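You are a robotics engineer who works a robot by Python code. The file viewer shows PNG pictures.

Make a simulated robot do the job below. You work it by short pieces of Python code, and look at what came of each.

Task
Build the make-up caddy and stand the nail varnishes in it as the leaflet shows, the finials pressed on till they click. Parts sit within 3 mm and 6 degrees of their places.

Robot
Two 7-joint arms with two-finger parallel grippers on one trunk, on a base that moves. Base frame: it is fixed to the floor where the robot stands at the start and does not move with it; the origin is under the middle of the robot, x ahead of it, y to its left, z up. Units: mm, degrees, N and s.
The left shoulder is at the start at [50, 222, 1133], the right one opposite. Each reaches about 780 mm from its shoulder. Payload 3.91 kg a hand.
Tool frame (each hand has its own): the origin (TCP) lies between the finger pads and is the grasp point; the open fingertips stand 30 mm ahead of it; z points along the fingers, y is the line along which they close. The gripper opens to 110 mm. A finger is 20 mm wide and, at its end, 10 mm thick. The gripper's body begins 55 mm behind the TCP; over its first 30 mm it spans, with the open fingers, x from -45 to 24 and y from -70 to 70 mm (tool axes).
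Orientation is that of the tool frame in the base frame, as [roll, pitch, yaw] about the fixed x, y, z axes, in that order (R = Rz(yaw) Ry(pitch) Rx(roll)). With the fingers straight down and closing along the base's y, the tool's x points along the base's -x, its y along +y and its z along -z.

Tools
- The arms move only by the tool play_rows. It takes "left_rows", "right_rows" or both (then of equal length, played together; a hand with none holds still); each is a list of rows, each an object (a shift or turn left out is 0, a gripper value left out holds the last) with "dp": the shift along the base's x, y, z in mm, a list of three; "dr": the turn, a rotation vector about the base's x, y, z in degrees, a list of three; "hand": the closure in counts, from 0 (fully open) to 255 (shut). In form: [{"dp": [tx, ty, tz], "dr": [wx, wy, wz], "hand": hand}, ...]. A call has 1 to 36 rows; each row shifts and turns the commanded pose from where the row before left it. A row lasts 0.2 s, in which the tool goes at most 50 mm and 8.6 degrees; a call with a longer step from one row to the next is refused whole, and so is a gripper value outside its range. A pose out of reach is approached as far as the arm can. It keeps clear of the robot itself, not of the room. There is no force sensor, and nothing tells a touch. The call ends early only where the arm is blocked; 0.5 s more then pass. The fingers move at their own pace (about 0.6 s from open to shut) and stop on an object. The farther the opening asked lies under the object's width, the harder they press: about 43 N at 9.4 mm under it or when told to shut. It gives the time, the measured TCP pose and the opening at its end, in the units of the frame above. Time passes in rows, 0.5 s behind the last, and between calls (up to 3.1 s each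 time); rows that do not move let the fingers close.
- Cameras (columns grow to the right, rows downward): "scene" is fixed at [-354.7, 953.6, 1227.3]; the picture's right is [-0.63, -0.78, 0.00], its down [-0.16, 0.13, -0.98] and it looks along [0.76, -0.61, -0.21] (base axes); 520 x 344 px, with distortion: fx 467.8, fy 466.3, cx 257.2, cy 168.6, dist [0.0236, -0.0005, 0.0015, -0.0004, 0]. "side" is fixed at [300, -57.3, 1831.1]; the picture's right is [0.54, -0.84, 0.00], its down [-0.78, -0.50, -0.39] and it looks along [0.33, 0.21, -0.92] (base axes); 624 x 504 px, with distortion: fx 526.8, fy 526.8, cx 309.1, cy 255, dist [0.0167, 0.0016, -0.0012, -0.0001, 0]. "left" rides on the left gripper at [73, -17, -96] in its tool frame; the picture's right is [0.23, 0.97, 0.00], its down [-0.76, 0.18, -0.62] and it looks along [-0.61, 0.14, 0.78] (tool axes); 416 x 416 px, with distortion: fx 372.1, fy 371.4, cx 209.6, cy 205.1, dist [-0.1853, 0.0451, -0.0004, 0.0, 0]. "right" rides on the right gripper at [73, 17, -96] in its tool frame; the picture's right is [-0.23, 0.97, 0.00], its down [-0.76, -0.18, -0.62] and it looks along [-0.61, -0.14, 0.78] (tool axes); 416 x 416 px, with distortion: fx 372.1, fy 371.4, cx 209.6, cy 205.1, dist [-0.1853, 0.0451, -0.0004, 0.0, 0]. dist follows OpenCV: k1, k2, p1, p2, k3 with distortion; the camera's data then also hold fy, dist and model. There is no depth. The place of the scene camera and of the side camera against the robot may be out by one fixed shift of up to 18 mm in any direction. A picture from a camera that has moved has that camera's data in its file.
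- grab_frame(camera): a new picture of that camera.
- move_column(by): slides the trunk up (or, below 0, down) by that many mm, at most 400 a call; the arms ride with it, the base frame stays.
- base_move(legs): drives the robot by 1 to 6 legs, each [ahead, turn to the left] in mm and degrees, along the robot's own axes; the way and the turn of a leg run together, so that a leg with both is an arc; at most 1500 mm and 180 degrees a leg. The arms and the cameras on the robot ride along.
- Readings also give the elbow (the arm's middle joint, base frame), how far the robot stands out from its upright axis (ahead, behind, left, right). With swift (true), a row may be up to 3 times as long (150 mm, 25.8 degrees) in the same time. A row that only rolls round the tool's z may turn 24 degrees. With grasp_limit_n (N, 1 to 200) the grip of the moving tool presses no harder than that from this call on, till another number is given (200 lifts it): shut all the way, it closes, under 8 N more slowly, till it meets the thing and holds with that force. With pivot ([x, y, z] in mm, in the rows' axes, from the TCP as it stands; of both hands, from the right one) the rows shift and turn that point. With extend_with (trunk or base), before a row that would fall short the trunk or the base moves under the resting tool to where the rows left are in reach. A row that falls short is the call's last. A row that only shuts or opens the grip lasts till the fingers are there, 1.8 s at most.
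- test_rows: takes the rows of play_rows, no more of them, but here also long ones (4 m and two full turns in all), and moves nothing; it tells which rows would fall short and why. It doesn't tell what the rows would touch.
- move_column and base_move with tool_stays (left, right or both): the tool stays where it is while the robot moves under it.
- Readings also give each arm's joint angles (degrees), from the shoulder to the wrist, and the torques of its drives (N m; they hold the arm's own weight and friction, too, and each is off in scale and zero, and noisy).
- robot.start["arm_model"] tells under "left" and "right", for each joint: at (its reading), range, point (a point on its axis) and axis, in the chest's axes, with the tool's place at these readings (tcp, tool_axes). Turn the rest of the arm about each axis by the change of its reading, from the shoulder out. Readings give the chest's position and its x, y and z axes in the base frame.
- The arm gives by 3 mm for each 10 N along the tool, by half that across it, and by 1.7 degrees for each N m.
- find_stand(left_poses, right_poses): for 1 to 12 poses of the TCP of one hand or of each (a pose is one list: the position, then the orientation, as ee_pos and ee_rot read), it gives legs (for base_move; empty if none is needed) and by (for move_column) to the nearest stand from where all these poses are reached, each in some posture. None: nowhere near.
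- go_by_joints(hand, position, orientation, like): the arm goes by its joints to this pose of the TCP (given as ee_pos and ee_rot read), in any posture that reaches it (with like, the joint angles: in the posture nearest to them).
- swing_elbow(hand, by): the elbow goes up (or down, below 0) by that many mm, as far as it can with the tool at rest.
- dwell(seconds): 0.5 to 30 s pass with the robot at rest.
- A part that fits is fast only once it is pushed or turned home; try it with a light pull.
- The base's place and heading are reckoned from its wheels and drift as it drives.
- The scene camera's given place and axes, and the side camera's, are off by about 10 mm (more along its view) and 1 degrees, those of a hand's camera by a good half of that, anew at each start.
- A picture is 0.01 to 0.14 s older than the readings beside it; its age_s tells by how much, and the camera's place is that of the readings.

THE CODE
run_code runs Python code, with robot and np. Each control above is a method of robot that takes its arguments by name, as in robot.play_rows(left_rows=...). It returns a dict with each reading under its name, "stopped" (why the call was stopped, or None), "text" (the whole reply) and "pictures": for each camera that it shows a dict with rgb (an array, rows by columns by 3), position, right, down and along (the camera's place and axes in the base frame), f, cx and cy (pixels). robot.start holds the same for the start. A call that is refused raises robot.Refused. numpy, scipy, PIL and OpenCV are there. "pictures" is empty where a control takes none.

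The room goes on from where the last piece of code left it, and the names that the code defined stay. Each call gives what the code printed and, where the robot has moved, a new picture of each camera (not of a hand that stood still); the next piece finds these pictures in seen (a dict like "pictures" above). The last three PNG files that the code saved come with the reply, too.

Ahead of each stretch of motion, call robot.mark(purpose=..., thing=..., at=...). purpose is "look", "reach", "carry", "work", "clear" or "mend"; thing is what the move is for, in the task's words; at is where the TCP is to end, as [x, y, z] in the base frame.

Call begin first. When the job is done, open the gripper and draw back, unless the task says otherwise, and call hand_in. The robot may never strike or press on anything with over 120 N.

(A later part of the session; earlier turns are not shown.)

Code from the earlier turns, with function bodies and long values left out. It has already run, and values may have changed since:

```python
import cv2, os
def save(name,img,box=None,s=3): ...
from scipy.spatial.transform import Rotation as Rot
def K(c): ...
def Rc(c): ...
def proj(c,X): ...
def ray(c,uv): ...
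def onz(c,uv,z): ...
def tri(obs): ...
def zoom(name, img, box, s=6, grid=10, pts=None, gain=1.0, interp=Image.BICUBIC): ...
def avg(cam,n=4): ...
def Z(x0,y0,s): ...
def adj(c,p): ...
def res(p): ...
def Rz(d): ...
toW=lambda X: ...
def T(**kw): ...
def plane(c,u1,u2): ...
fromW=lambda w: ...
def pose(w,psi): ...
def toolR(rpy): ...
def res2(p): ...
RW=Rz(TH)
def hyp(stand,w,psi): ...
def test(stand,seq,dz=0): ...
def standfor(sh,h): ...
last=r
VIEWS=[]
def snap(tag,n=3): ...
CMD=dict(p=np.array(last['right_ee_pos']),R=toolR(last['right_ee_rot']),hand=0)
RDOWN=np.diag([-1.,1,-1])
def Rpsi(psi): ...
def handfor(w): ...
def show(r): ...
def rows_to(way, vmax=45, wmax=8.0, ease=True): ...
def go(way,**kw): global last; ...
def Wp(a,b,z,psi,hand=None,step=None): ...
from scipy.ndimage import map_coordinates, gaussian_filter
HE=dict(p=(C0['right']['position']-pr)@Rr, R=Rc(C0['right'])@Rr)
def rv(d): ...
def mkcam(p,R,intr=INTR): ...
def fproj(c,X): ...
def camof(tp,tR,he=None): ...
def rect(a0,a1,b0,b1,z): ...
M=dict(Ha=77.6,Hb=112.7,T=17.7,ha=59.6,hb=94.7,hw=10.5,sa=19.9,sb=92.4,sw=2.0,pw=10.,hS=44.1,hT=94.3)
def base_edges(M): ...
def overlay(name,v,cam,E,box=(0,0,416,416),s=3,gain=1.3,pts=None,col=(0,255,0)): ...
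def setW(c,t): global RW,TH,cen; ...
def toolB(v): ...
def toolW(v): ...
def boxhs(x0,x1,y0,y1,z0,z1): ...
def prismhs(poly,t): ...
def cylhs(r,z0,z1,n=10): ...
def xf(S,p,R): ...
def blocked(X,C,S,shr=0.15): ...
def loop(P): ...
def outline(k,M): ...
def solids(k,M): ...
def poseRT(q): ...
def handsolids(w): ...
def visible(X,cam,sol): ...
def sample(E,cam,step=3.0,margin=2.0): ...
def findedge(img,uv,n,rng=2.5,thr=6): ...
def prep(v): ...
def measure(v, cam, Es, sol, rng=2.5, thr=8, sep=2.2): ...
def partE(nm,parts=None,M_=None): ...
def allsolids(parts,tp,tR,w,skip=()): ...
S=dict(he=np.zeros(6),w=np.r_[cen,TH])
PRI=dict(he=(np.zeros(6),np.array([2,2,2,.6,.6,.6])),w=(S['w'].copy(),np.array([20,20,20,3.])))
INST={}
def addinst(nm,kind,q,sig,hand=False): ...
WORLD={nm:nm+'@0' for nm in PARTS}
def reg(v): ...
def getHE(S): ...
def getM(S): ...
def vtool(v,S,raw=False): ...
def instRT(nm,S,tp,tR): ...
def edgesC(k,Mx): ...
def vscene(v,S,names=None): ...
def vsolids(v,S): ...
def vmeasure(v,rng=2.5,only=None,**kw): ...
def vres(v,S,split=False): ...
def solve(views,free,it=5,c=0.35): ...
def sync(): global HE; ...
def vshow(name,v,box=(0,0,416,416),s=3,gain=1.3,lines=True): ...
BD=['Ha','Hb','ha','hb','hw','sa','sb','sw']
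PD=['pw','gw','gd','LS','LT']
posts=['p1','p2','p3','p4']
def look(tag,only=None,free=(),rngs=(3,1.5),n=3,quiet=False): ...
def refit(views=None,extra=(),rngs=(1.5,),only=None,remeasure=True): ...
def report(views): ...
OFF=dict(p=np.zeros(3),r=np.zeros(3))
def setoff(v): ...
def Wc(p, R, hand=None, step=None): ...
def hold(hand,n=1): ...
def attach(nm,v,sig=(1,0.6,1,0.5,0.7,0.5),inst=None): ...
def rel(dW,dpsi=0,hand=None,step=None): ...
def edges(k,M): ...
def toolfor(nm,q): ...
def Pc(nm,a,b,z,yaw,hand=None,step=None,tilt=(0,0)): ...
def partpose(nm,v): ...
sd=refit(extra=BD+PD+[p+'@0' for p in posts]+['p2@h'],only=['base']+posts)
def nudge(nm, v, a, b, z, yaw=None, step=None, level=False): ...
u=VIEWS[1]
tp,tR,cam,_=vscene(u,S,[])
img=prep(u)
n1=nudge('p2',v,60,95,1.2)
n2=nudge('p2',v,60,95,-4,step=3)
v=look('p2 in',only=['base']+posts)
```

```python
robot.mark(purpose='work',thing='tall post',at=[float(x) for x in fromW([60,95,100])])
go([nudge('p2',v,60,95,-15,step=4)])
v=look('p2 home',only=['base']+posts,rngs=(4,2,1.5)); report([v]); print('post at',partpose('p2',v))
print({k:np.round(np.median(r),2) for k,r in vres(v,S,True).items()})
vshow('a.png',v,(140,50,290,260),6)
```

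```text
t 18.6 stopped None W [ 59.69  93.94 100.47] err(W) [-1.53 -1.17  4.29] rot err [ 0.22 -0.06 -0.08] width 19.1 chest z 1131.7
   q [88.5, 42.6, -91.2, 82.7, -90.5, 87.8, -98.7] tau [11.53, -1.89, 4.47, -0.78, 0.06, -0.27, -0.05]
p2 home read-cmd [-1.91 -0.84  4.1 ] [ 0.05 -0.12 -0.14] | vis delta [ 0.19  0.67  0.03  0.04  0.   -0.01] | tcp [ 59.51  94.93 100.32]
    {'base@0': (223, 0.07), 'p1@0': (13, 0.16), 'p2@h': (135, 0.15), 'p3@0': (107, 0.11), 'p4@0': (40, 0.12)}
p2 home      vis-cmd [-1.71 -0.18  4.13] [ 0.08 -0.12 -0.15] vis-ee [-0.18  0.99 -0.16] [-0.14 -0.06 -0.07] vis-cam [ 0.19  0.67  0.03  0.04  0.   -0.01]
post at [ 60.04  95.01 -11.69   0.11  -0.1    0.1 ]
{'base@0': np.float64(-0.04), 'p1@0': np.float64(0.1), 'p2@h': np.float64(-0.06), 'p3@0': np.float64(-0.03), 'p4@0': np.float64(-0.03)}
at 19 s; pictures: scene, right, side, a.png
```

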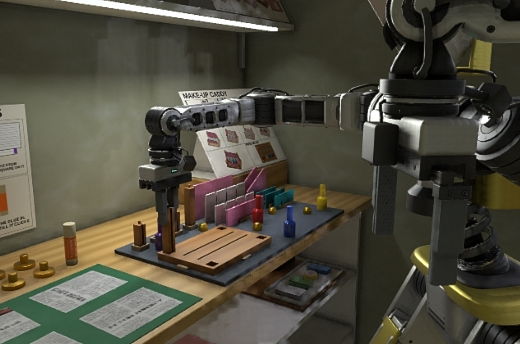

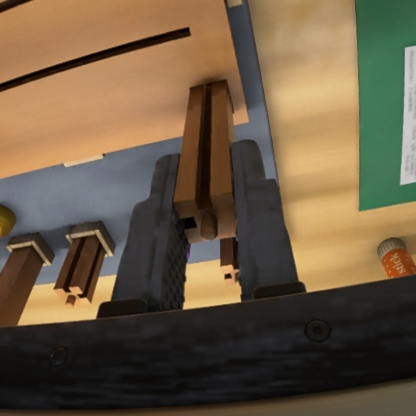

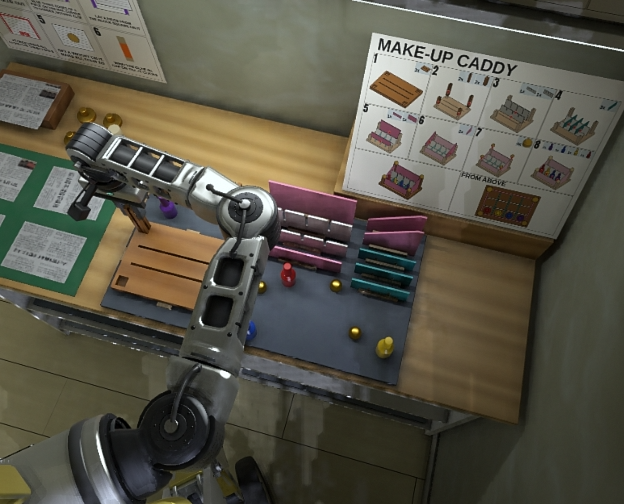

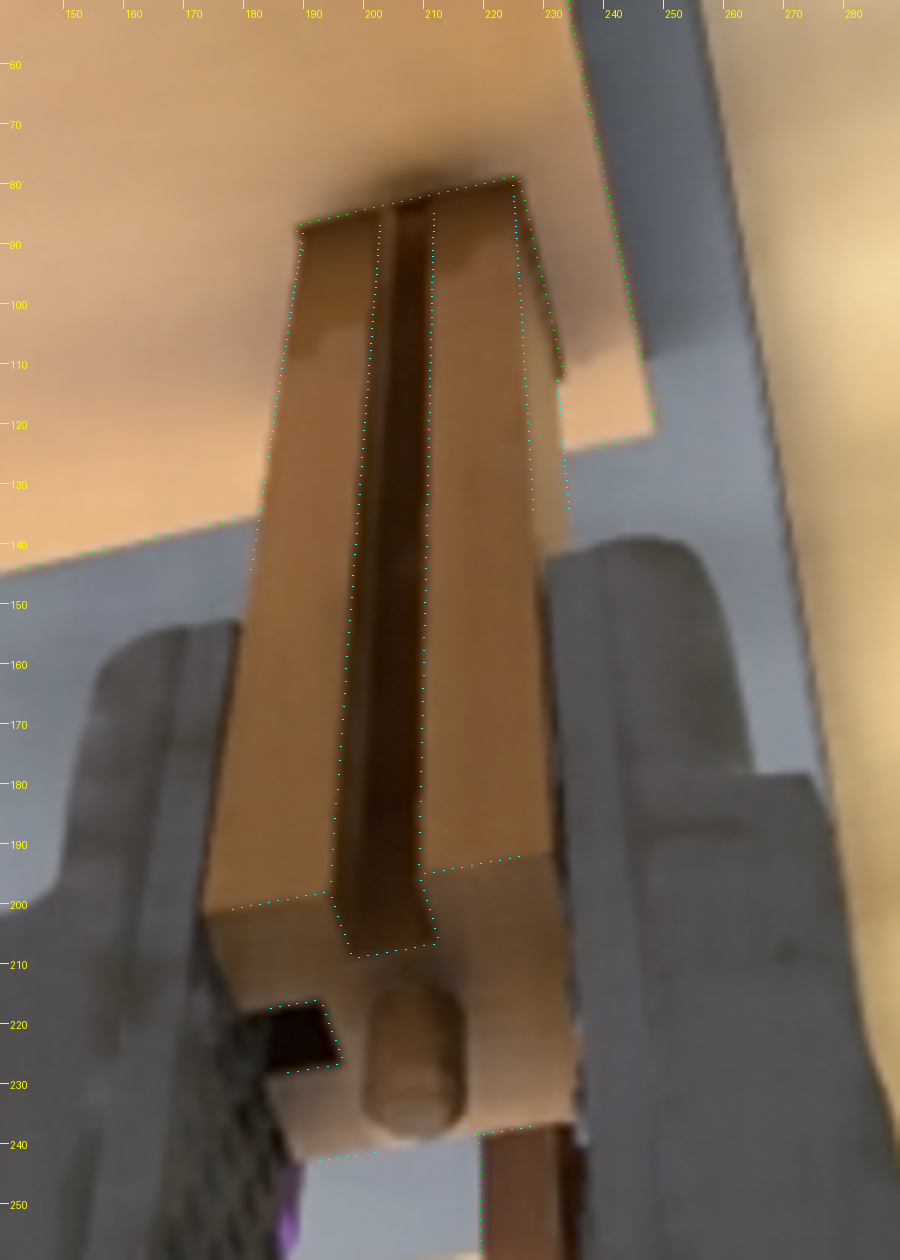

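```python
def detach(nm,q,sig=(.4,.4,.3,.5,.5,1)):
    k=nm+'@s'; addinst(k,INST[WORLD[nm]]['kind'],q,sig); WORLD[nm]=k; return k
def mark(purpose,thing,w): robot.mark(purpose=purpose,thing=thing,at=[round(float(x),1) for x in fromW(w)])
setoff(VIEWS[-2])
mark('clear','tall post',[60,95,150])
go([rel([0,0,2.5]),rel([0,0,2.5],hand=handfor(38)),rel([0,0,2.5]),rel([0,0,55],step=27)])
detach('p2',[60,95,-11.8,0,0,0])
v=look('p2 left',only=['base']+posts,free=['p2@s']); print(S['p2@s'])
mark('reach','tall post',[155,-84,95])
go([Wc([150,-75,146],0,step=42),Wc([155.2,-84.4,135],0),Wc([155.2,-84.4,95.5],0,step=20)])
v=look('at p4',only=['base']+posts); report([v])
vshow('a.png',v,s=3)
```

```text
t 20.2 stopped None W [ 59.84  92.83 152.77] err(W) [-1.38 -2.28  1.59] rot err [ 0.22 -0.06 -0.08] width 38.5 chest z 1131.5
   q [93.3, 42.7, -88.7, 82.6, -87.7, 93.9, -98.9] tau [13.85, -1.97, 6.21, -0.56, 0.19, 0.02, -0.05]
p2 left read-cmd [-1.21 -1.83  1.17] [ 0.04 -0.1  -0.21] | vis delta [0.47 0.87 0.08 0.04 0.01 0.05] | tcp [ 60.47  94.15 152.44]
    {'base@0': (221, 0.07), 'p1@0': (58, 0.15), 'p2@s': (124, 0.14), 'p3@0': (30, 0.1), 'p4@0': (60, 0.14)}
[ 59.89  94.96 -11.83  -0.07  -0.08  -0.1 ]
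t 22.4 stopped None W [153.7  -87.86  95.57] err(W) [-3.12 -3.81  0.89] rot err [ 0.07 -0.05  0.02] width 38.5 chest z 1133.4
   q [88.8, 67.1, -93.0, 81.5, -89.9, 86.1, -125.0] tau [11.02, -0.41, 6.9, 0.02, 0.17, 0.14, -0.04]
at p4 read-cmd [-3.76 -2.68  0.65] [ 0.04 -0.07 -0.05] | vis delta [ 0.3  -0.73  0.06 -0.02 -0.02 -0.02] | tcp [153.36 -87.46  95.39]
    {'p3@0': (100, 0.18), 'p4@0': (139, 0.22)}
at p4        vis-cmd [-3.46 -3.41  0.71] [ 0.02 -0.09 -0.06] vis-ee [-0.34  0.41 -0.18] [-0.05 -0.04 -0.08] vis-cam [ 0.3  -0.73  0.06 -0.02 -0.02 -0.02]
at 22 s; pictures: scene, right, side, a.png
```

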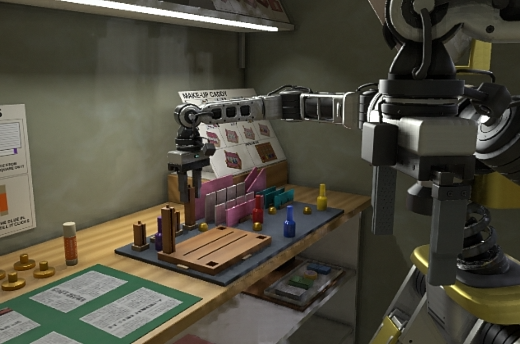

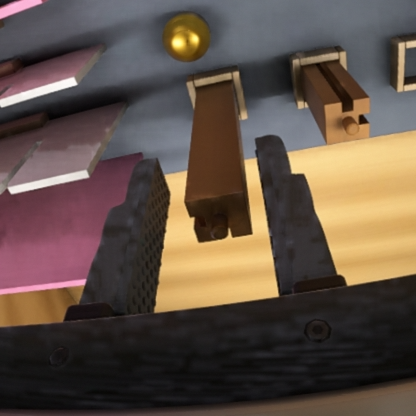

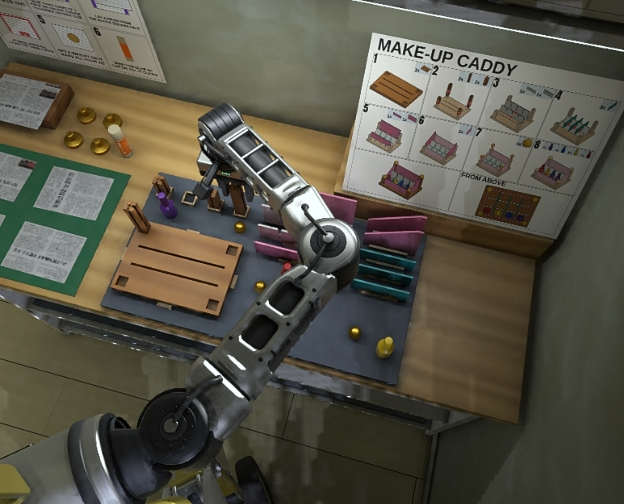

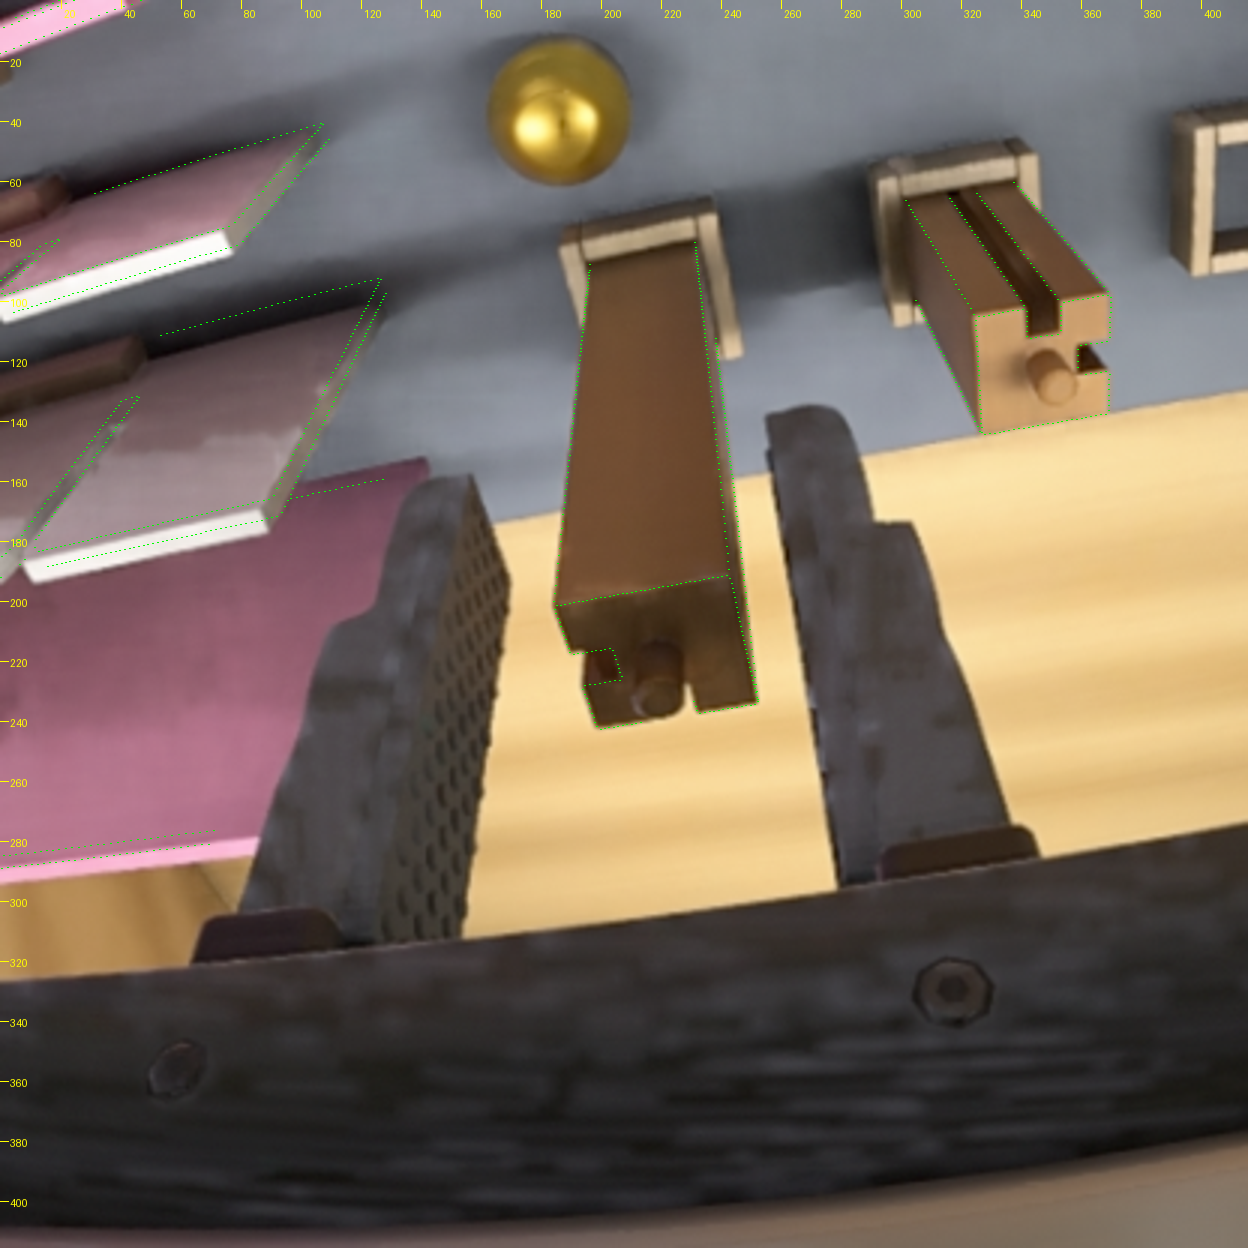

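```python
def attach_at(nm,tp,tR,sig=(1.2,0.6,1,0.4,0.7,0.4),inst=None):
    src=WORLD[nm]; p,R=poseRT(S[src])
    q=np.r_[tR.T@(p-np.array(tp,float)),Rot.from_matrix(tR.T@R).as_euler('xyz',degrees=True)]
    k=inst or nm+'@h'; addinst(k,INST[src]['kind'],q,sig,hand=True); WORLD[nm]=k; print('in hand',q); return k
def RD(psi): return Rz(psi)@RDOWN
setoff(v)
tp=[S['p4@0'][0],S['p4@0'][1],95.5]
go([Wc(tp,0)]+[Wc(tp,0,handfor(8))])
v=look('p4 gripped',only=['base']+posts,free=['p4@0']); report([v])
attach('p4',v)
mark('carry','tall post',[60,-95,101])
go([rel([0,0,22],step=22),Pc('p4',140,-86,35,90-25),Pc('p4',100,-91,40,0),Pc('p4',62,-95,18,-80),Pc('p4',60,-95,6,-90,step=12)],wmax=8.4)
v=look('p4 hover',only=['base']+posts,free=['p4@h'],rngs=(5,3,1.5)); report([v]); print(S['p4@h'],'post at',partpose('p4',v))
vshow('a.png',v,s=3)
```

```text
t 23.0 stopped None W [155.12 -83.38  95.17] err(W) [-3.59 -2.31  0.38] rot err [-0.18  0.01  0.11] width 19.4 chest z 1133.4
   q [88.8, 66.2, -92.9, 80.5, -89.9, 86.3, -125.0] tau [11.81, -1.75, 6.36, -0.63, 0.22, -0.17, -0.04]
p4 gripped read-cmd [-2.96 -1.22 -0.25] [-0.18 -0.09  0.03] | vis delta [-0.06 -0.77  0.59 -0.   -0.01 -0.01] | tcp [155.68 -83.06  95.13]
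    {'p3@0': (101, 0.17), 'p4@0': (33, 0.16)}
p4 gripped   vis-cmd [-3.03 -1.99  0.34] [-0.18 -0.1   0.02] vis-ee [ 0.57  0.31 -0.04] [-0.   -0.11 -0.09] vis-cam [-0.06 -0.77  0.59 -0.   -0.01 -0.01]
in hand [   0.09   -2.72  112.86 -179.92    0.19   90.11]
t 28.3 stopped None W [ 61.29 -95.4  119.97] err(W) [-2.23 -0.72  1.83] rot err [0.13 0.04 0.1 ] width 19.4 chest z 1136.2
   q [88.7, 77.9, -89.2, 107.5, -90.2, 89.5, 70.2] tau [9.18, -1.04, 6.72, -0.39, 0.18, 0.11, -0.07]
p4 hover read-cmd [-1.77  0.8   1.74] [ 0.05  0.03 -0.08] | vis delta [-1.38 -1.76 -0.26 -0.06  0.02  0.1 ] | tcp [ 60.37 -95.64 119.62]
    {'base@0': (203, 0.08), 'p4@h': (41, 0.12)}
p4 hover     vis-cmd [-3.15 -0.96  1.49] [-0.02  0.05  0.02] vis-ee [-0.92 -0.24 -0.35] [-0.15  0.01 -0.08] vis-cam [-1.38 -1.76 -0.26 -0.06  0.02  0.1 ]
[   0.57   -2.84  112.87 -179.96    0.38   90.12] post at [ 60.51 -92.5    6.76  -0.18  -0.23 -89.93]
at 28 s; pictures: scene, right, side, a.png
```

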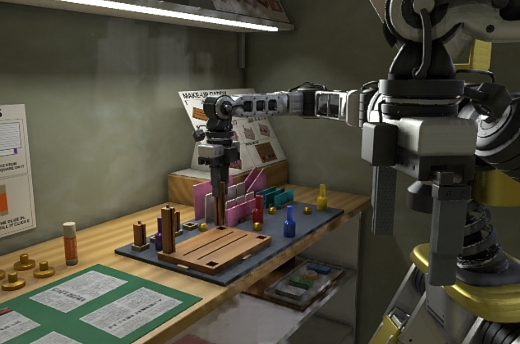

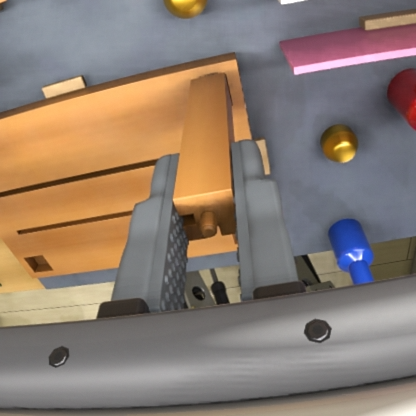

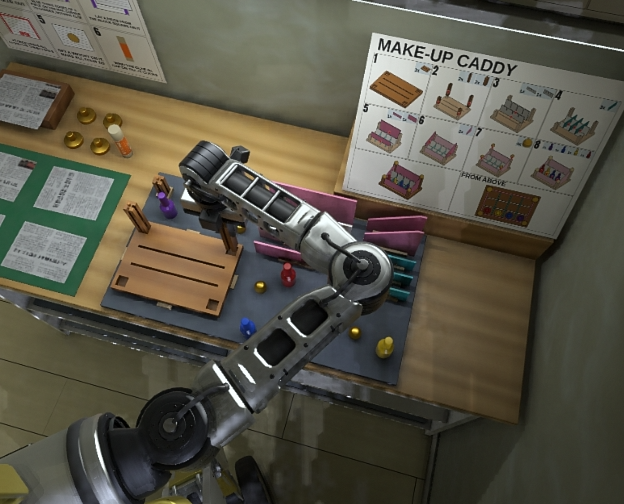

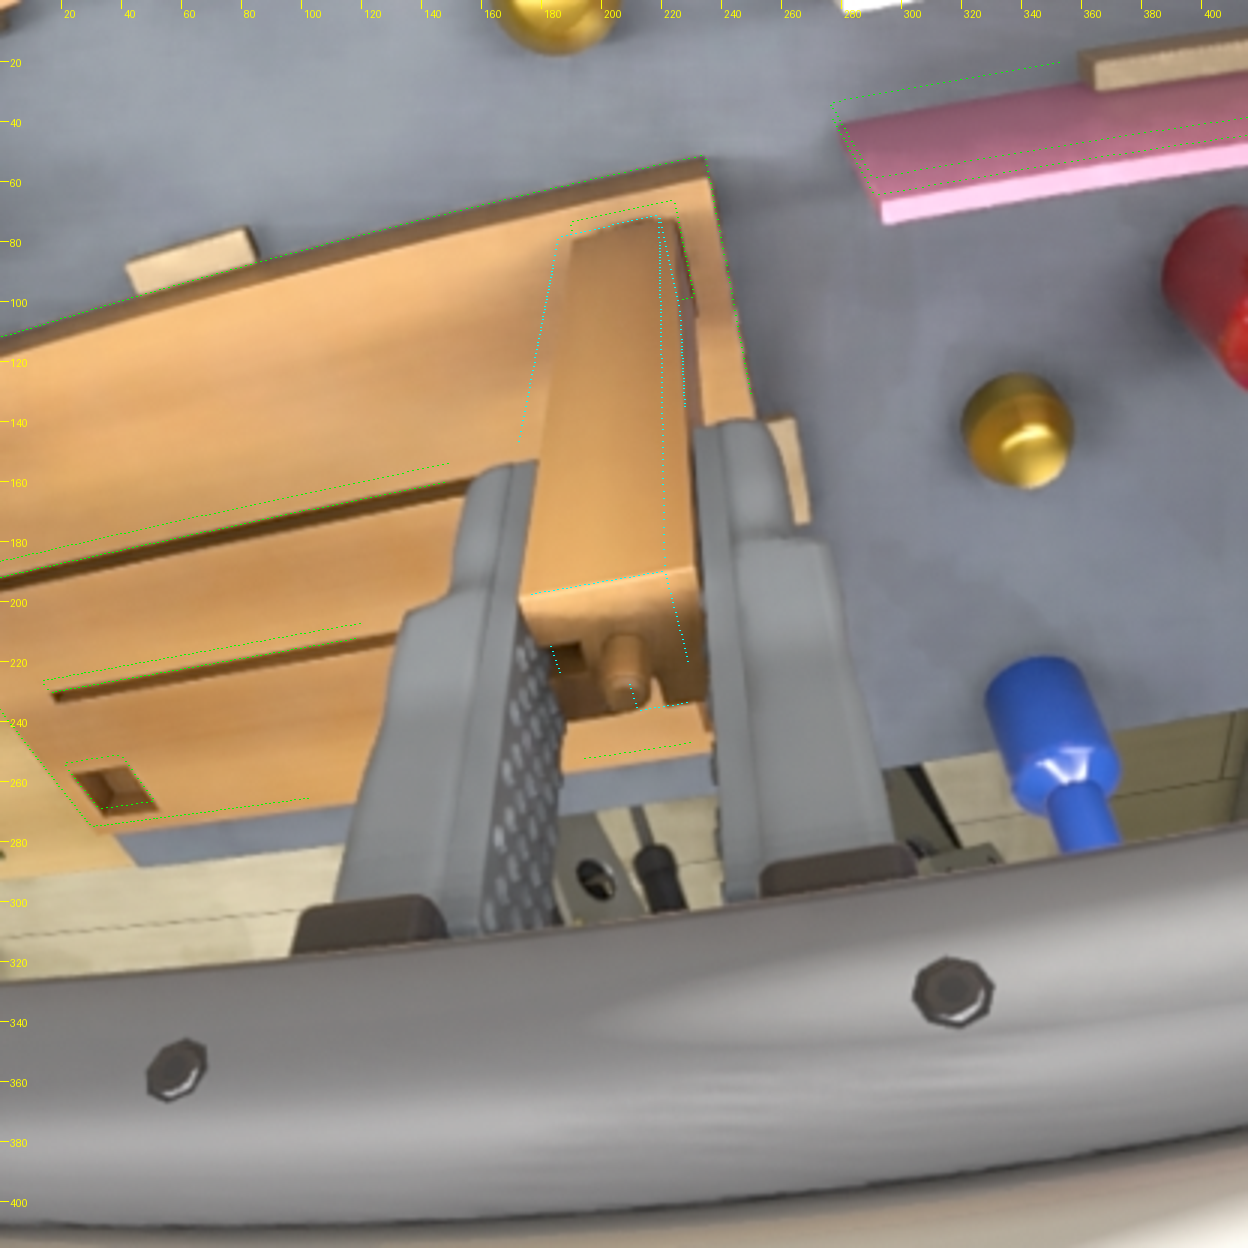

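```python
def grads(v):
    if 'gx' not in v:
        im=np.stack([gaussian_filter(prep(v)[...,c],0.6) for c in range(3)],-1)
        v['gx']=np.gradient(im,axis=1).astype(np.float32); v['gy']=np.gradient(im,axis=0).astype(np.float32)
    return v['gx'],v['gy']
def samples(v,names,step=4.0):
    tp,tR,cam,Es=vscene(v,S,names); sol=vsolids(v,S); Xs=[];Ns=[]
    for nm,E in Es.items():
        if len(E)==0: continue
        i,t=sample(E,cam,step)
        if len(i)==0: continue
        X=E[i,0]+t[:,None]*(E[i,1]-E[i,0]); ok=visible(X,cam,sol); i,X=i[ok],X[ok]
        if len(i)==0: continue
        d=E[i,1]-E[i,0]; d/=np.linalg.norm(d,axis=1)[:,None]; uv=fproj(cam,X); tg=fproj(cam,X+.2*d)-uv; tg/=np.linalg.norm(tg,axis=1)[:,None]
        ok=(uv.min(1)>6)&(uv.max(1)<409); Xs.append(X[ok]);Ns.append(np.c_[-tg[:,1],tg[:,0]][ok])
    if not Xs: return cam,np.zeros((0,3)),np.zeros((0,2))
    return cam,np.vstack(Xs),np.vstack(Ns)
def gridscore(v,cam,X,N,D):
    gx,gy=grads(v); out=np.zeros(len(D))
    for k0 in range(0,len(D),400):
        d=D[k0:k0+400]; uv=fproj(cam,(X[None]+d[:,None]).reshape(-1,3)).reshape(len(d),-1,2).astype(np.float32)
        a=cv2.remap(gx,uv[...,0],uv[...,1],cv2.INTER_LINEAR); b=cv2.remap(gy,uv[...,0],uv[...,1],cv2.INTER_LINEAR)
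        g=np.linalg.norm(a*N[None,:,0,None]+b*N[None,:,1,None],axis=2); out[k0:k0+400]=(g/(g+8)).mean(1)
    return out
def grid(ra,rb,rz,st=0.5,stz=0.75):
    f=lambda r,s:np.arange(-np.floor(r/s),np.floor(r/s)+.1)*s
    return np.array(np.meshgrid(f(ra,st),f(rb,st),f(rz,stz),indexing='ij')).reshape(3,-1).T
def vsearch(v,only=None,r=(5,5,3)):
    names=[k for n,k in v['inst'].items() if not INST[k]['hand'] and (only is None or n in only) and n not in v.get('skip',())]
    cam,X,N=samples(v,names,5.0)
    if len(X)<10: return
    D=grid(*r); sc=gridscore(v,cam,X,N,D)-0.0004*(D**2).sum(1); j=sc.argmax(); S[v['id']][:3]-=D[j]; return D[j],sc[j]
def isearch(v,k,r=(3,3,2)):
    cam,X,N=samples(v,[k],3.0); tp,tR=vtool(v,S)
    D=grid(*r); Dw=D@tR.T if INST[k]['hand'] else D
    sc=gridscore(v,cam,X,N,Dw)-0.001*(D**2).sum(1); j=sc.argmax(); S[k][:3]+=D[j]; return D[j],sc[j]
def fitview(v,only=None,free=(),rngs=(2,1.3),search=(4,4,2.3),quiet=False):
    if search: S[v['id']][:]=0; o=vsearch(v,only,search)
    for rng in rngs:
        vmeasure(v,rng,only); solve([v],[v['id']]+list(free),c=max(.35,rng/4))
    tp,tR=vtool(v,S)
    if not quiet:
        print(v['tag'],'vis delta',S[v['id']],'| tcp',tp,'| vis-cmd',tp-toW(v['cmd'][0]))
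        print('   ',{k:(len(r),round(float(np.median(np.abs(r))),2)) for k,r in vres(v,S,True).items()})
def look(tag,only=None,free=(),n=3,**kw):
    v=snap(tag,n); reg(v); fitview(v,only,free,**kw); return v
S['p4@0'][:]=[155.2,-84.4,-17.7,0,0,90]
vg=VIEWS[-2]; vg['skip']=('p4',); fitview(vg,['base']+posts)
S['p4@h'][:]=[0.3,0.15,112.9,180,0.3,90]; PRI['p4@h'][0][:]=S['p4@h']
print(isearch(v,'p4@h',(2,1,1)))
fitview(v,['base']+posts,['p4@h'],search=(8,6,3)); print(S['p4@h'],partpose('p4',v))
vshow('a.png',v,s=3)
```

```text
p4 gripped vis delta [-0.02 -0.75  0.49 -0.01 -0.   -0.01] | tcp [155.73 -83.04  95.03] | vis-cmd [-2.98 -1.97  0.24]
    {'p3@0': (101, 0.18)}
(array([0., 0., 0.]), np.float64(0.6644040507129307))
p4 hover vis delta [ 2.92 -1.89 -0.41 -0.01 -0.04  0.07] | tcp [ 64.67 -95.76 119.47] | vis-cmd [ 1.15 -1.08  1.33]
    {'base@0': (323, 0.08), 'p4@h': (76, 0.17)}
[  0.57   0.04 112.73 180.     0.16  89.82] [ 64.94 -95.4    6.74  -0.15   0.04 -89.66]
at 28 s; pictures: a.png
```

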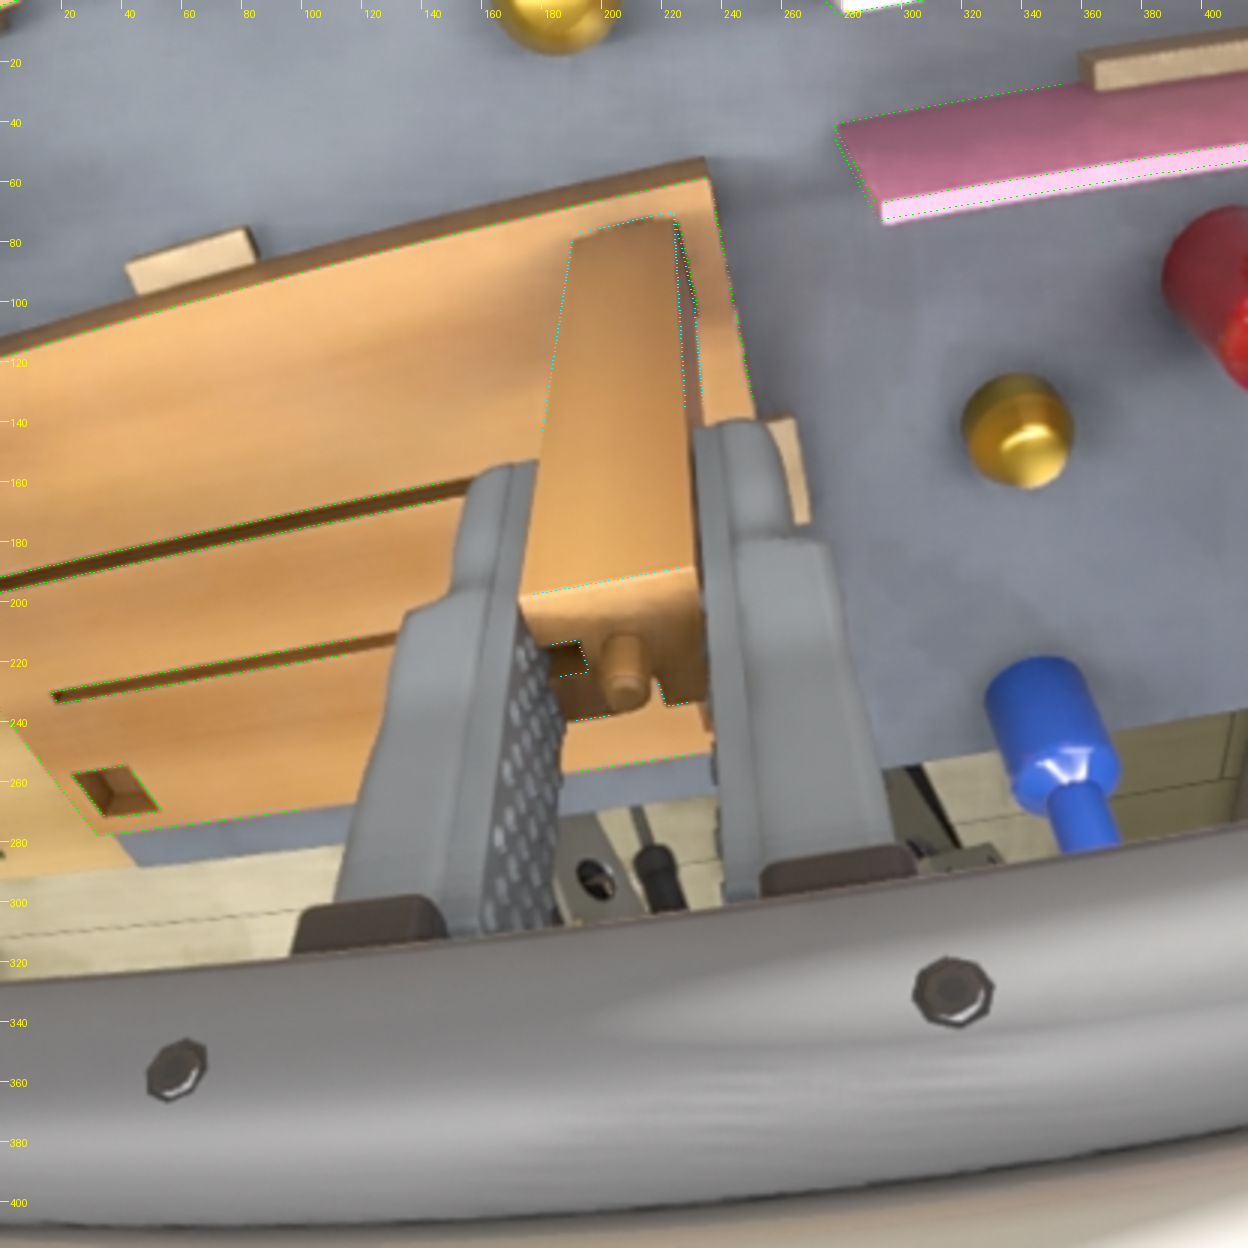

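```python
for k in('p2@h','p4@h'): PRI[k][1][:3]=[2.5,1.5,1.5]
sd=refit(extra=BD+PD+[p+'@0' for p in posts]+['p2@h','p4@h','p2@s'],only=['base']+posts,remeasure=False)
print(HE['p'],S['he'],sd['he'],S['w'],S['p2@h'],S['p4@h']); print('post at',partpose('p4',v)); report(VIEWS)
go([nudge('p4',v,60,-95,2,-90)])
v=look('p4 low',only=['base']+posts); print('post at',partpose('p4',v))
vshow('a.png',v,(160,40,270,140),10)
```

```text
[ 81.56  20.05 -97.14] [ 1.37  0.88 -0.37  0.15 -0.3   0.1 ] [0.43 0.34 0.6  0.07 0.08 0.11] [467.95 396.9  823.13  18.73] [ -0.15   0.57 111.26 180.17   0.35 179.47] [  1.28   0.46 112.22 180.01   0.2   89.82]
post at [ 64.9  -95.37   6.57  -0.16   0.02 -89.66]
stand        vis-cmd [-0.27 -0.54  0.56] [ 0.05 -0.07 -0.06] vis-ee [-0.27 -0.54  0.56] [ 0.05 -0.07 -0.06] vis-cam [ 0.49  0.48  0.09  0.04 -0.01  0.03]
way1         vis-cmd [ 1.18  1.23 -1.21] [ 0.09  0.   -0.06] vis-ee [ 0.06  0.43 -0.6 ] [ 0.09  0.   -0.07] vis-cam [-0.07 -0.78  0.08 -0.02  0.01 -0.05]
way2         vis-cmd [ 2.02 -0.41 -0.27] [-0.05 -0.28 -0.2 ] vis-ee [ 1.43  0.28 -0.11] [ 0.01  0.03 -0.01] vis-cam [ 0.2   0.08  0.55  0.01 -0.02  0.02]
way3         vis-cmd [ 1.66 -1.21 -0.99] [-0.2   0.08 -0.05] vis-ee [0.31 0.72 1.68] [-0.1  -0.02 -0.06] vis-cam [ 0.13 -0.41 -0.18 -0.    0.    0.01]
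over p2      vis-cmd [-1.45 -2.14  2.12] [0.01 0.02 0.21] vis-ee [ 1.11 -0.15  1.44] [ 0.01  0.02 -0.02] vis-cam [-0.84  0.43 -0.61  0.02 -0.02 -0.04]
at p2        vis-cmd [-2.18 -2.17  1.06] [ 0.02  0.   -0.2 ] vis-ee [ 1.04 -0.16 -0.91] [ 0.01  0.06 -0.07] vis-cam [-0.3  -0.16 -0.09 -0.04  0.03  0.  ]
p2 lifted    vis-cmd [-2.89 -0.61  1.62] [-0.04 -0.07 -0.16] vis-ee [ 0.26 -0.37  0.44] [-0.05 -0.01 -0.03] vis-cam [ 0.42 -0.05 -0.59  0.01 -0.02 -0.02]
p2 hover     vis-cmd [-2.07 -0.86  0.17] [ 0.24  0.03 -0.15] vis-ee [-0.5  -0.26 -0.72] [ 0.12 -0.01 -0.06] vis-cam [-0.94  0.07  0.09 -0.02  0.02  0.02]
p2 low       vis-cmd [-1.73 -0.18  0.6 ] [ 0.11 -0.02 -0.14] vis-ee [ 0.32  0.57 -0.07] [-0.01 -0.06 -0.05] vis-cam [-0.52  0.42  0.85  0.    0.   -0.06]
p2 in        vis-cmd [-1.8  -0.47  0.69] [ 0.16 -0.05 -0.16] vis-ee [0.23 0.45 0.  ] [ 0.04 -0.08  0.02] vis-cam [-0.24  1.23  0.39  0.03  0.01 -0.03]
p2 home      vis-cmd [-1.9  -0.28  4.01] [ 0.07 -0.12 -0.15] vis-ee [-0.37  0.89 -0.28] [-0.15 -0.05 -0.07] vis-cam [ 0.01  0.56 -0.1   0.03  0.   -0.01]
p2 left      vis-cmd [-0.94 -1.06  1.19] [ 0.06 -0.09 -0.17] vis-ee [ 0.44  1.21 -0.39] [-0.15 -0.03 -0.08] vis-cam [0.28 0.77 0.02 0.02 0.   0.05]
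at p4        vis-cmd [-3.45 -3.38  0.34] [ 0.02 -0.08 -0.05] vis-ee [-0.34  0.44 -0.55] [-0.05 -0.03 -0.07] vis-cam [ 0.3  -0.7  -0.32 -0.02 -0.02 -0.  ]
p4 gripped   vis-cmd [-3.17 -2.03  0.04] [-0.19 -0.09  0.03] vis-ee [ 0.43  0.27 -0.34] [-0.01 -0.1  -0.09] vis-cam [-0.2  -0.81  0.29 -0.01  0.   -0.  ]
p4 hover     vis-cmd [-0.49 -0.32  1.26] [ 0.05  0.01 -0.  ] vis-ee [ 1.74  0.4  -0.57] [-0.08 -0.03 -0.11] vis-cam [ 1.28 -1.12 -0.48  0.   -0.02  0.07]
t 29.0 stopped None W [ 57.5  -94.99 114.57] err(W) [-2.04 -0.34  1.6 ] rot err [-0.07  0.14 -0.06] width 19.4 chest z 1136.1
   q [88.1, 78.3, -89.4, 108.7, -90.5, 88.8, 71.4] tau [8.33, -0.75, 7.16, -0.31, 0.08, 0.01, -0.2]
p4 low vis delta [ 0.47 -1.05 -0.76 -0.02 -0.03 -0.06] | tcp [ 59.16 -95.09 114.72] | vis-cmd [-0.38 -0.44  1.76]
    {'base@0': (338, 0.07), 'p4@h': (68, 0.13)}
post at [ 60.1  -95.26   2.49  -0.16  -0.05 -90.07]
at 29 s; pictures: scene, right, side, a.png
```

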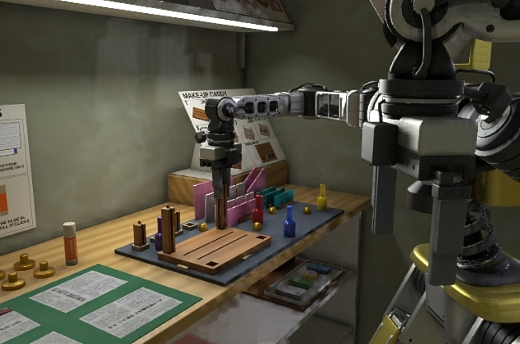

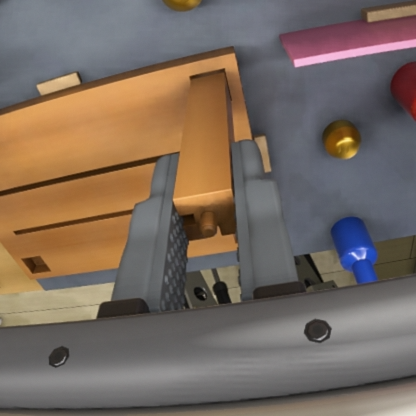

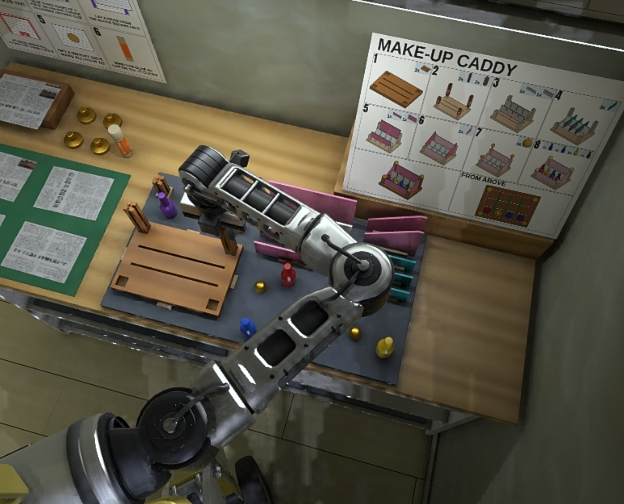

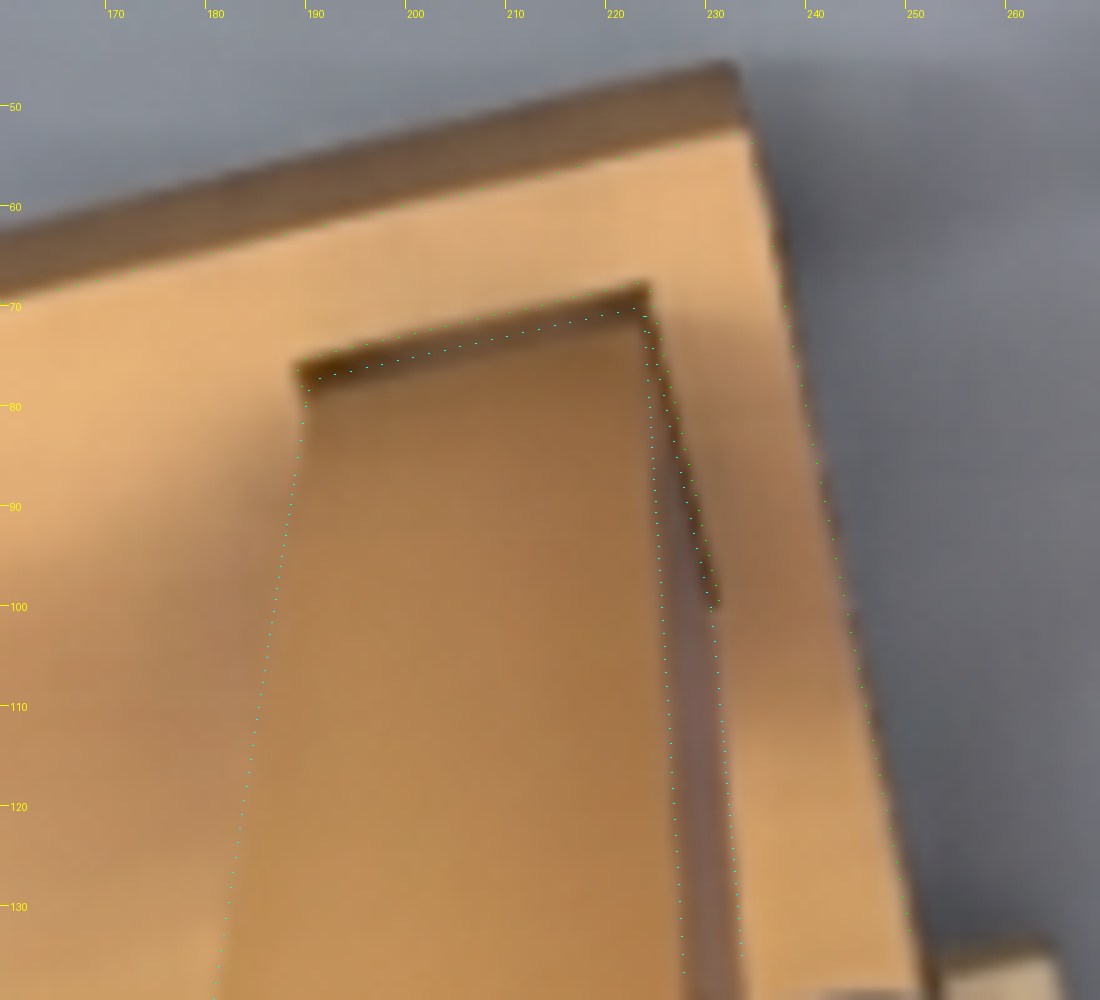

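```python
def prof(v,P,Q,n=41,r=4):
    # mean colour across the image of segment P-Q (W)
    tp,tR,cam,_=vscene(v,S,[]); t=np.linspace(.2,.8,12)[:,None]; uv=fproj(cam,np.array(P)+t*(np.array(Q,float)-P)); d=uv[-1]-uv[0]; nn=np.array([-d[1],d[0]])/np.linalg.norm(d)
    if nn[1]<0: nn=-nn
    s=np.linspace(-r,r,n); return s,np.array([[map_coordinates(prep(v)[...,c],[(uv+x*nn)[:,1],(uv+x*nn)[:,0]],order=3).mean() for c in range(3)] for x in s])
s,pf=prof(v,(70.5,-85,0),(70.5,-105,0),25,6); print(np.c_[s,pf].round(1)[8:].tolist())
VIEWS[-2]['m'].pop('p4@h',None)
S['p4@h'][0]-=0.8; S['p4@h'][4]+=0.3
for i in range(2):
    vmeasure(v,1.3,['base']+posts,sep=1.5,thr=5); solve([v],[v['id'],'p4@h'])
print(S['p4@h'],partpose('p4',v))
vshow('a.png',v,(160,40,270,260),6)
```

```text
[[-2.0, 194.7, 142.6, 90.6], [-1.5, 192.8, 142.5, 92.1], [-1.0, 184.7, 137.0, 89.7], [-0.5, 165.4, 121.1, 78.2], [0.0, 136.8, 96.6, 59.0], [0.5, 108.6, 72.9, 40.8], [1.0, 89.5, 58.1, 31.0], [1.5, 81.2, 52.8, 29.6], [2.0, 79.4, 52.6, 31.5], [2.5, 80.0, 53.4, 32.7], [3.0, 82.3, 54.9, 33.0], [3.5, 88.0, 58.6, 34.9], [4.0, 96.6, 64.7, 38.5], [4.5, 104.8, 70.2, 41.5], [5.0, 109.7, 73.0, 42.1], [5.5, 112.0, 73.7, 41.2], [6.0, 113.4, 73.9, 40.4]]
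[  0.01   0.29 113.33 180.17   0.25  89.79] [ 58.82 -95.09   1.39  -0.01  -0.1  -90.04]
at 29 s; pictures: a.png
```

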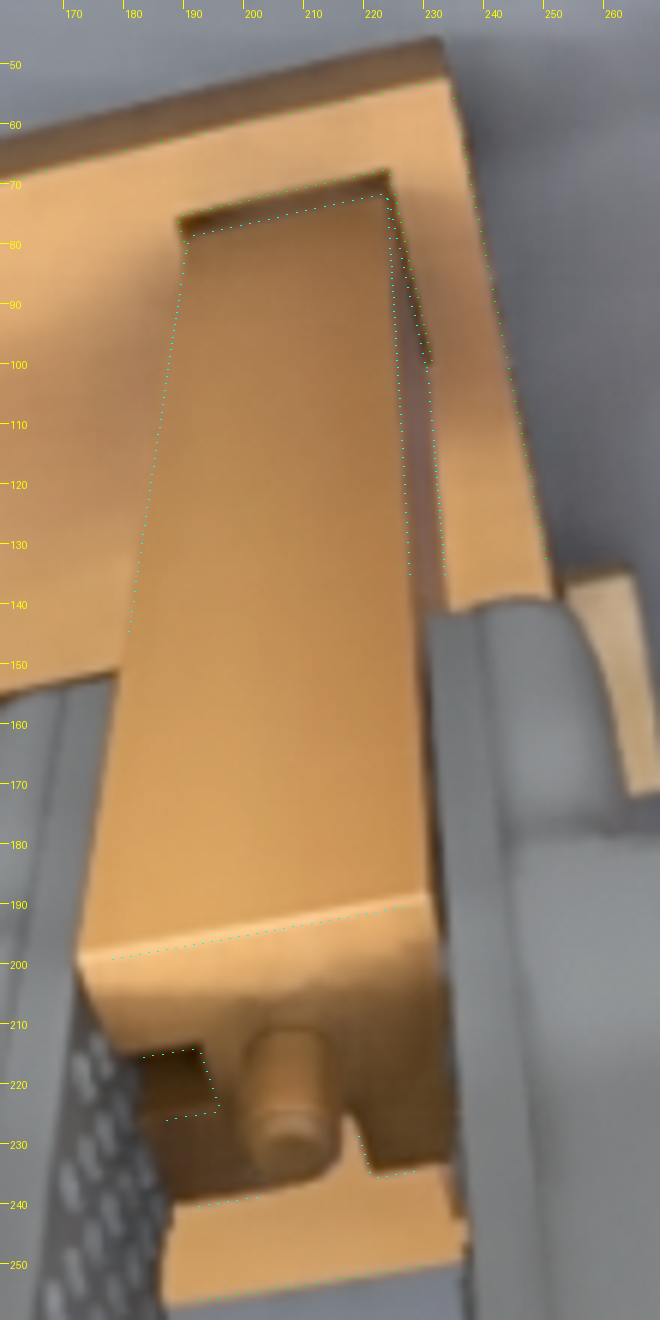

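```python
go([rel([0.9,0.1,-0.5]),rel([0.9,0.1,-6],step=3)])
v=look('p4 in',only=['base']+posts); print('post at',partpose('p4',v))
vshow('a.png',v,(160,40,270,140),8)
```

```text
t 29.9 stopped None W [ 58.51 -95.44 108.27] err(W) [-1.93 -0.89  1.3 ] rot err [0.03 0.14 0.04] width 19.4 chest z 1136.1
   q [87.3, 78.2, -89.8, 108.4, -91.0, 87.7, 71.0] tau [8.22, -0.21, 6.68, -0.37, 0.14, -0.13, -0.23]
p4 in vis delta [ 1.16 -0.77 -0.43 -0.02 -0.02 -0.01] | tcp [ 59.87 -95.18 107.68] | vis-cmd [-0.56 -0.63  0.72]
    {'base@0': (342, 0.07), 'p4@h': (65, 0.23)}
post at [ 59.35 -95.06  -5.65  -0.1   -0.04 -89.86]
at 30 s; pictures: scene, right, side, a.png
```

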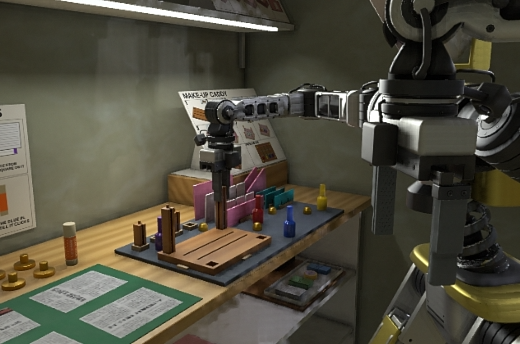

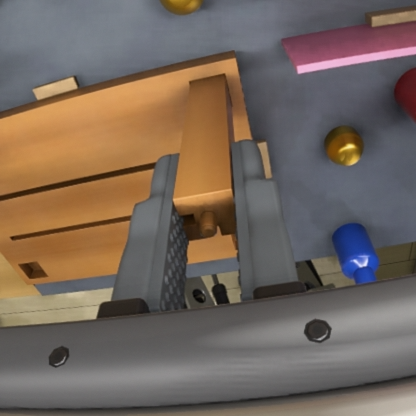

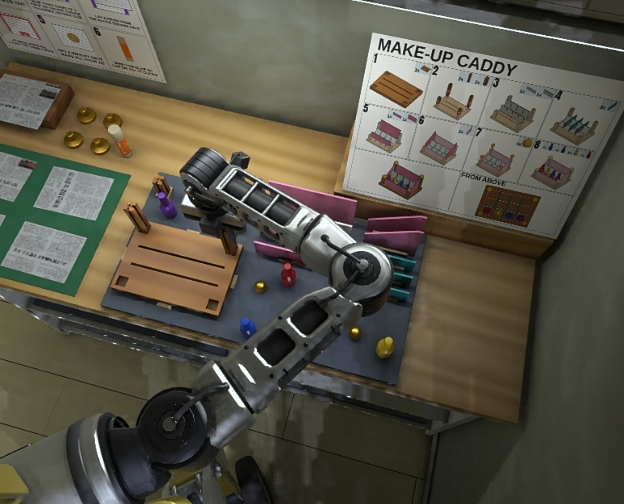

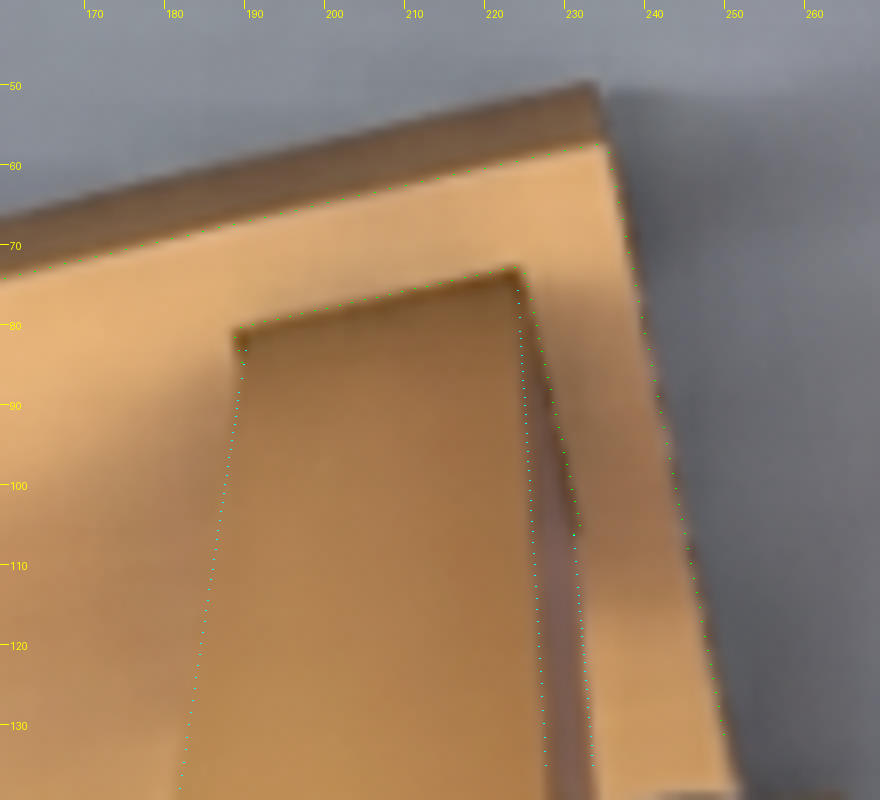

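```python
def go(way,check=None,**kw):
    global last
    extra={k:kw.pop(k) for k in list(kw) if k in('grasp_limit_n',)}
    rows,p,R,h=rows_to(way,**kw)
    if check is None: check=np.linalg.norm(p-CMD['p'])>40
    if check:
        t=robot.test_rows(right_rows=rows)['text']
        if 'every row is in reach' not in t: raise RuntimeError(t)
    last=robot.play_rows(right_rows=rows,**extra)
    CMD.update(p=p,R=R,hand=h); show(last)
    if last['stopped']: print(last['text']); raise RuntimeError('stopped')
    return last
setoff(v)
mark('work','tall post',[60,-95,100])
go([rel([0.2,0,-9.5],step=4)])
v=look('p4 home',only=['base']+posts,search=(3,3,3)); print('post at',partpose('p4',v))
assert partpose('p4',v)[2]<-11
mark('clear','tall post',[60,-95,150])
go([rel([0,0,2]),rel([0,0,2],hand=handfor(38)),rel([0,0,2]),rel([0,0,52],step=27)])
detach('p4',[60,-95,-11.8,0,0,-90])
v=look('p4 left',only=['base']+posts,free=['p4@s']); print(S['p4@s'])
mark('reach','short post',[155,90,45])
go([Wc([140,40,140],-180,step=45),Wc([155.2,90,95],-180,step=40),Wc([155.2,90,45.5],-180,step=22)])
v=look('at p1',only=['base']+posts); report([v])
vshow('a.png',v,s=3)
```

```text
t 30.8 stopped None W [ 57.94 -95.56  99.77] err(W) [-2.7  -1.01  2.3 ] rot err [0.03 0.04 0.04] width 19.4 chest z 1135.3
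   q [86.2, 78.1, -90.2, 108.4, -91.8, 86.4, 71.1] tau [7.4, -0.74, 5.16, -0.28, -0.08, -0.25, -0.03]
p4 home vis delta [ 1.6  -1.15  0.02 -0.   -0.02 -0.02] | tcp [ 59.59 -95.35  99.64] | vis-cmd [-1.04 -0.8   2.17]
    {'base@0': (338, 0.07), 'p4@h': (61, 0.24)}
post at [ 59.35 -95.24 -13.69   0.04  -0.05 -89.89]
t 32.5 stopped None W [ 55.47 -96.62 149.47] err(W) [-5.17 -2.08  0.  ] rot err [0.03 0.04 0.04] width 38.3 chest z 1136.5
   q [90.7, 78.4, -85.6, 108.9, -88.1, 94.6, 71.4] tau [8.5, -1.73, 6.55, -0.65, 0.17, -0.01, -0.1]
p4 left vis delta [ 0.55 -0.06 -0.97 -0.07 -0.04  0.  ] | tcp [ 57.88 -96.54 149.82] | vis-cmd [-2.75 -1.99  0.35]
    {'base@0': (428, 0.08), 'p4@s': (77, 0.11)}
[ 60.06 -95.24 -11.82  -0.31   0.21 -90.07]
t 34.9 stopped None W [152.43  90.02  44.57] err(W) [-3.33 -0.6  -0.22] rot err [-0.16 -0.19  0.07] width 38.3 chest z 1134.2
   q [82.3, 34.2, -91.0, 52.5, -92.2, 81.9, 59.3] tau [15.66, 0.32, 5.23, -0.03, 0.08, 0.01, -0.09]
at p1 vis delta [ 1.07 -0.1  -0.12 -0.02  0.12 -0.07] | tcp [155.87  89.88  45.3 ] | vis-cmd [ 0.12 -0.75  0.52]
    {'base@0': (59, 0.2), 'p1@0': (97, 0.18), 'p2@s': (6, 0.24)}
at p1        vis-cmd [ 0.12 -0.75  0.52] [-0.19 -0.08  0.11] vis-ee [ 3.44 -0.15  0.74] [-0.02  0.11  0.04] vis-cam [ 1.07 -0.1  -0.12 -0.02  0.12 -0.07]
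at 35 s; pictures: scene, right, side, a.png
```

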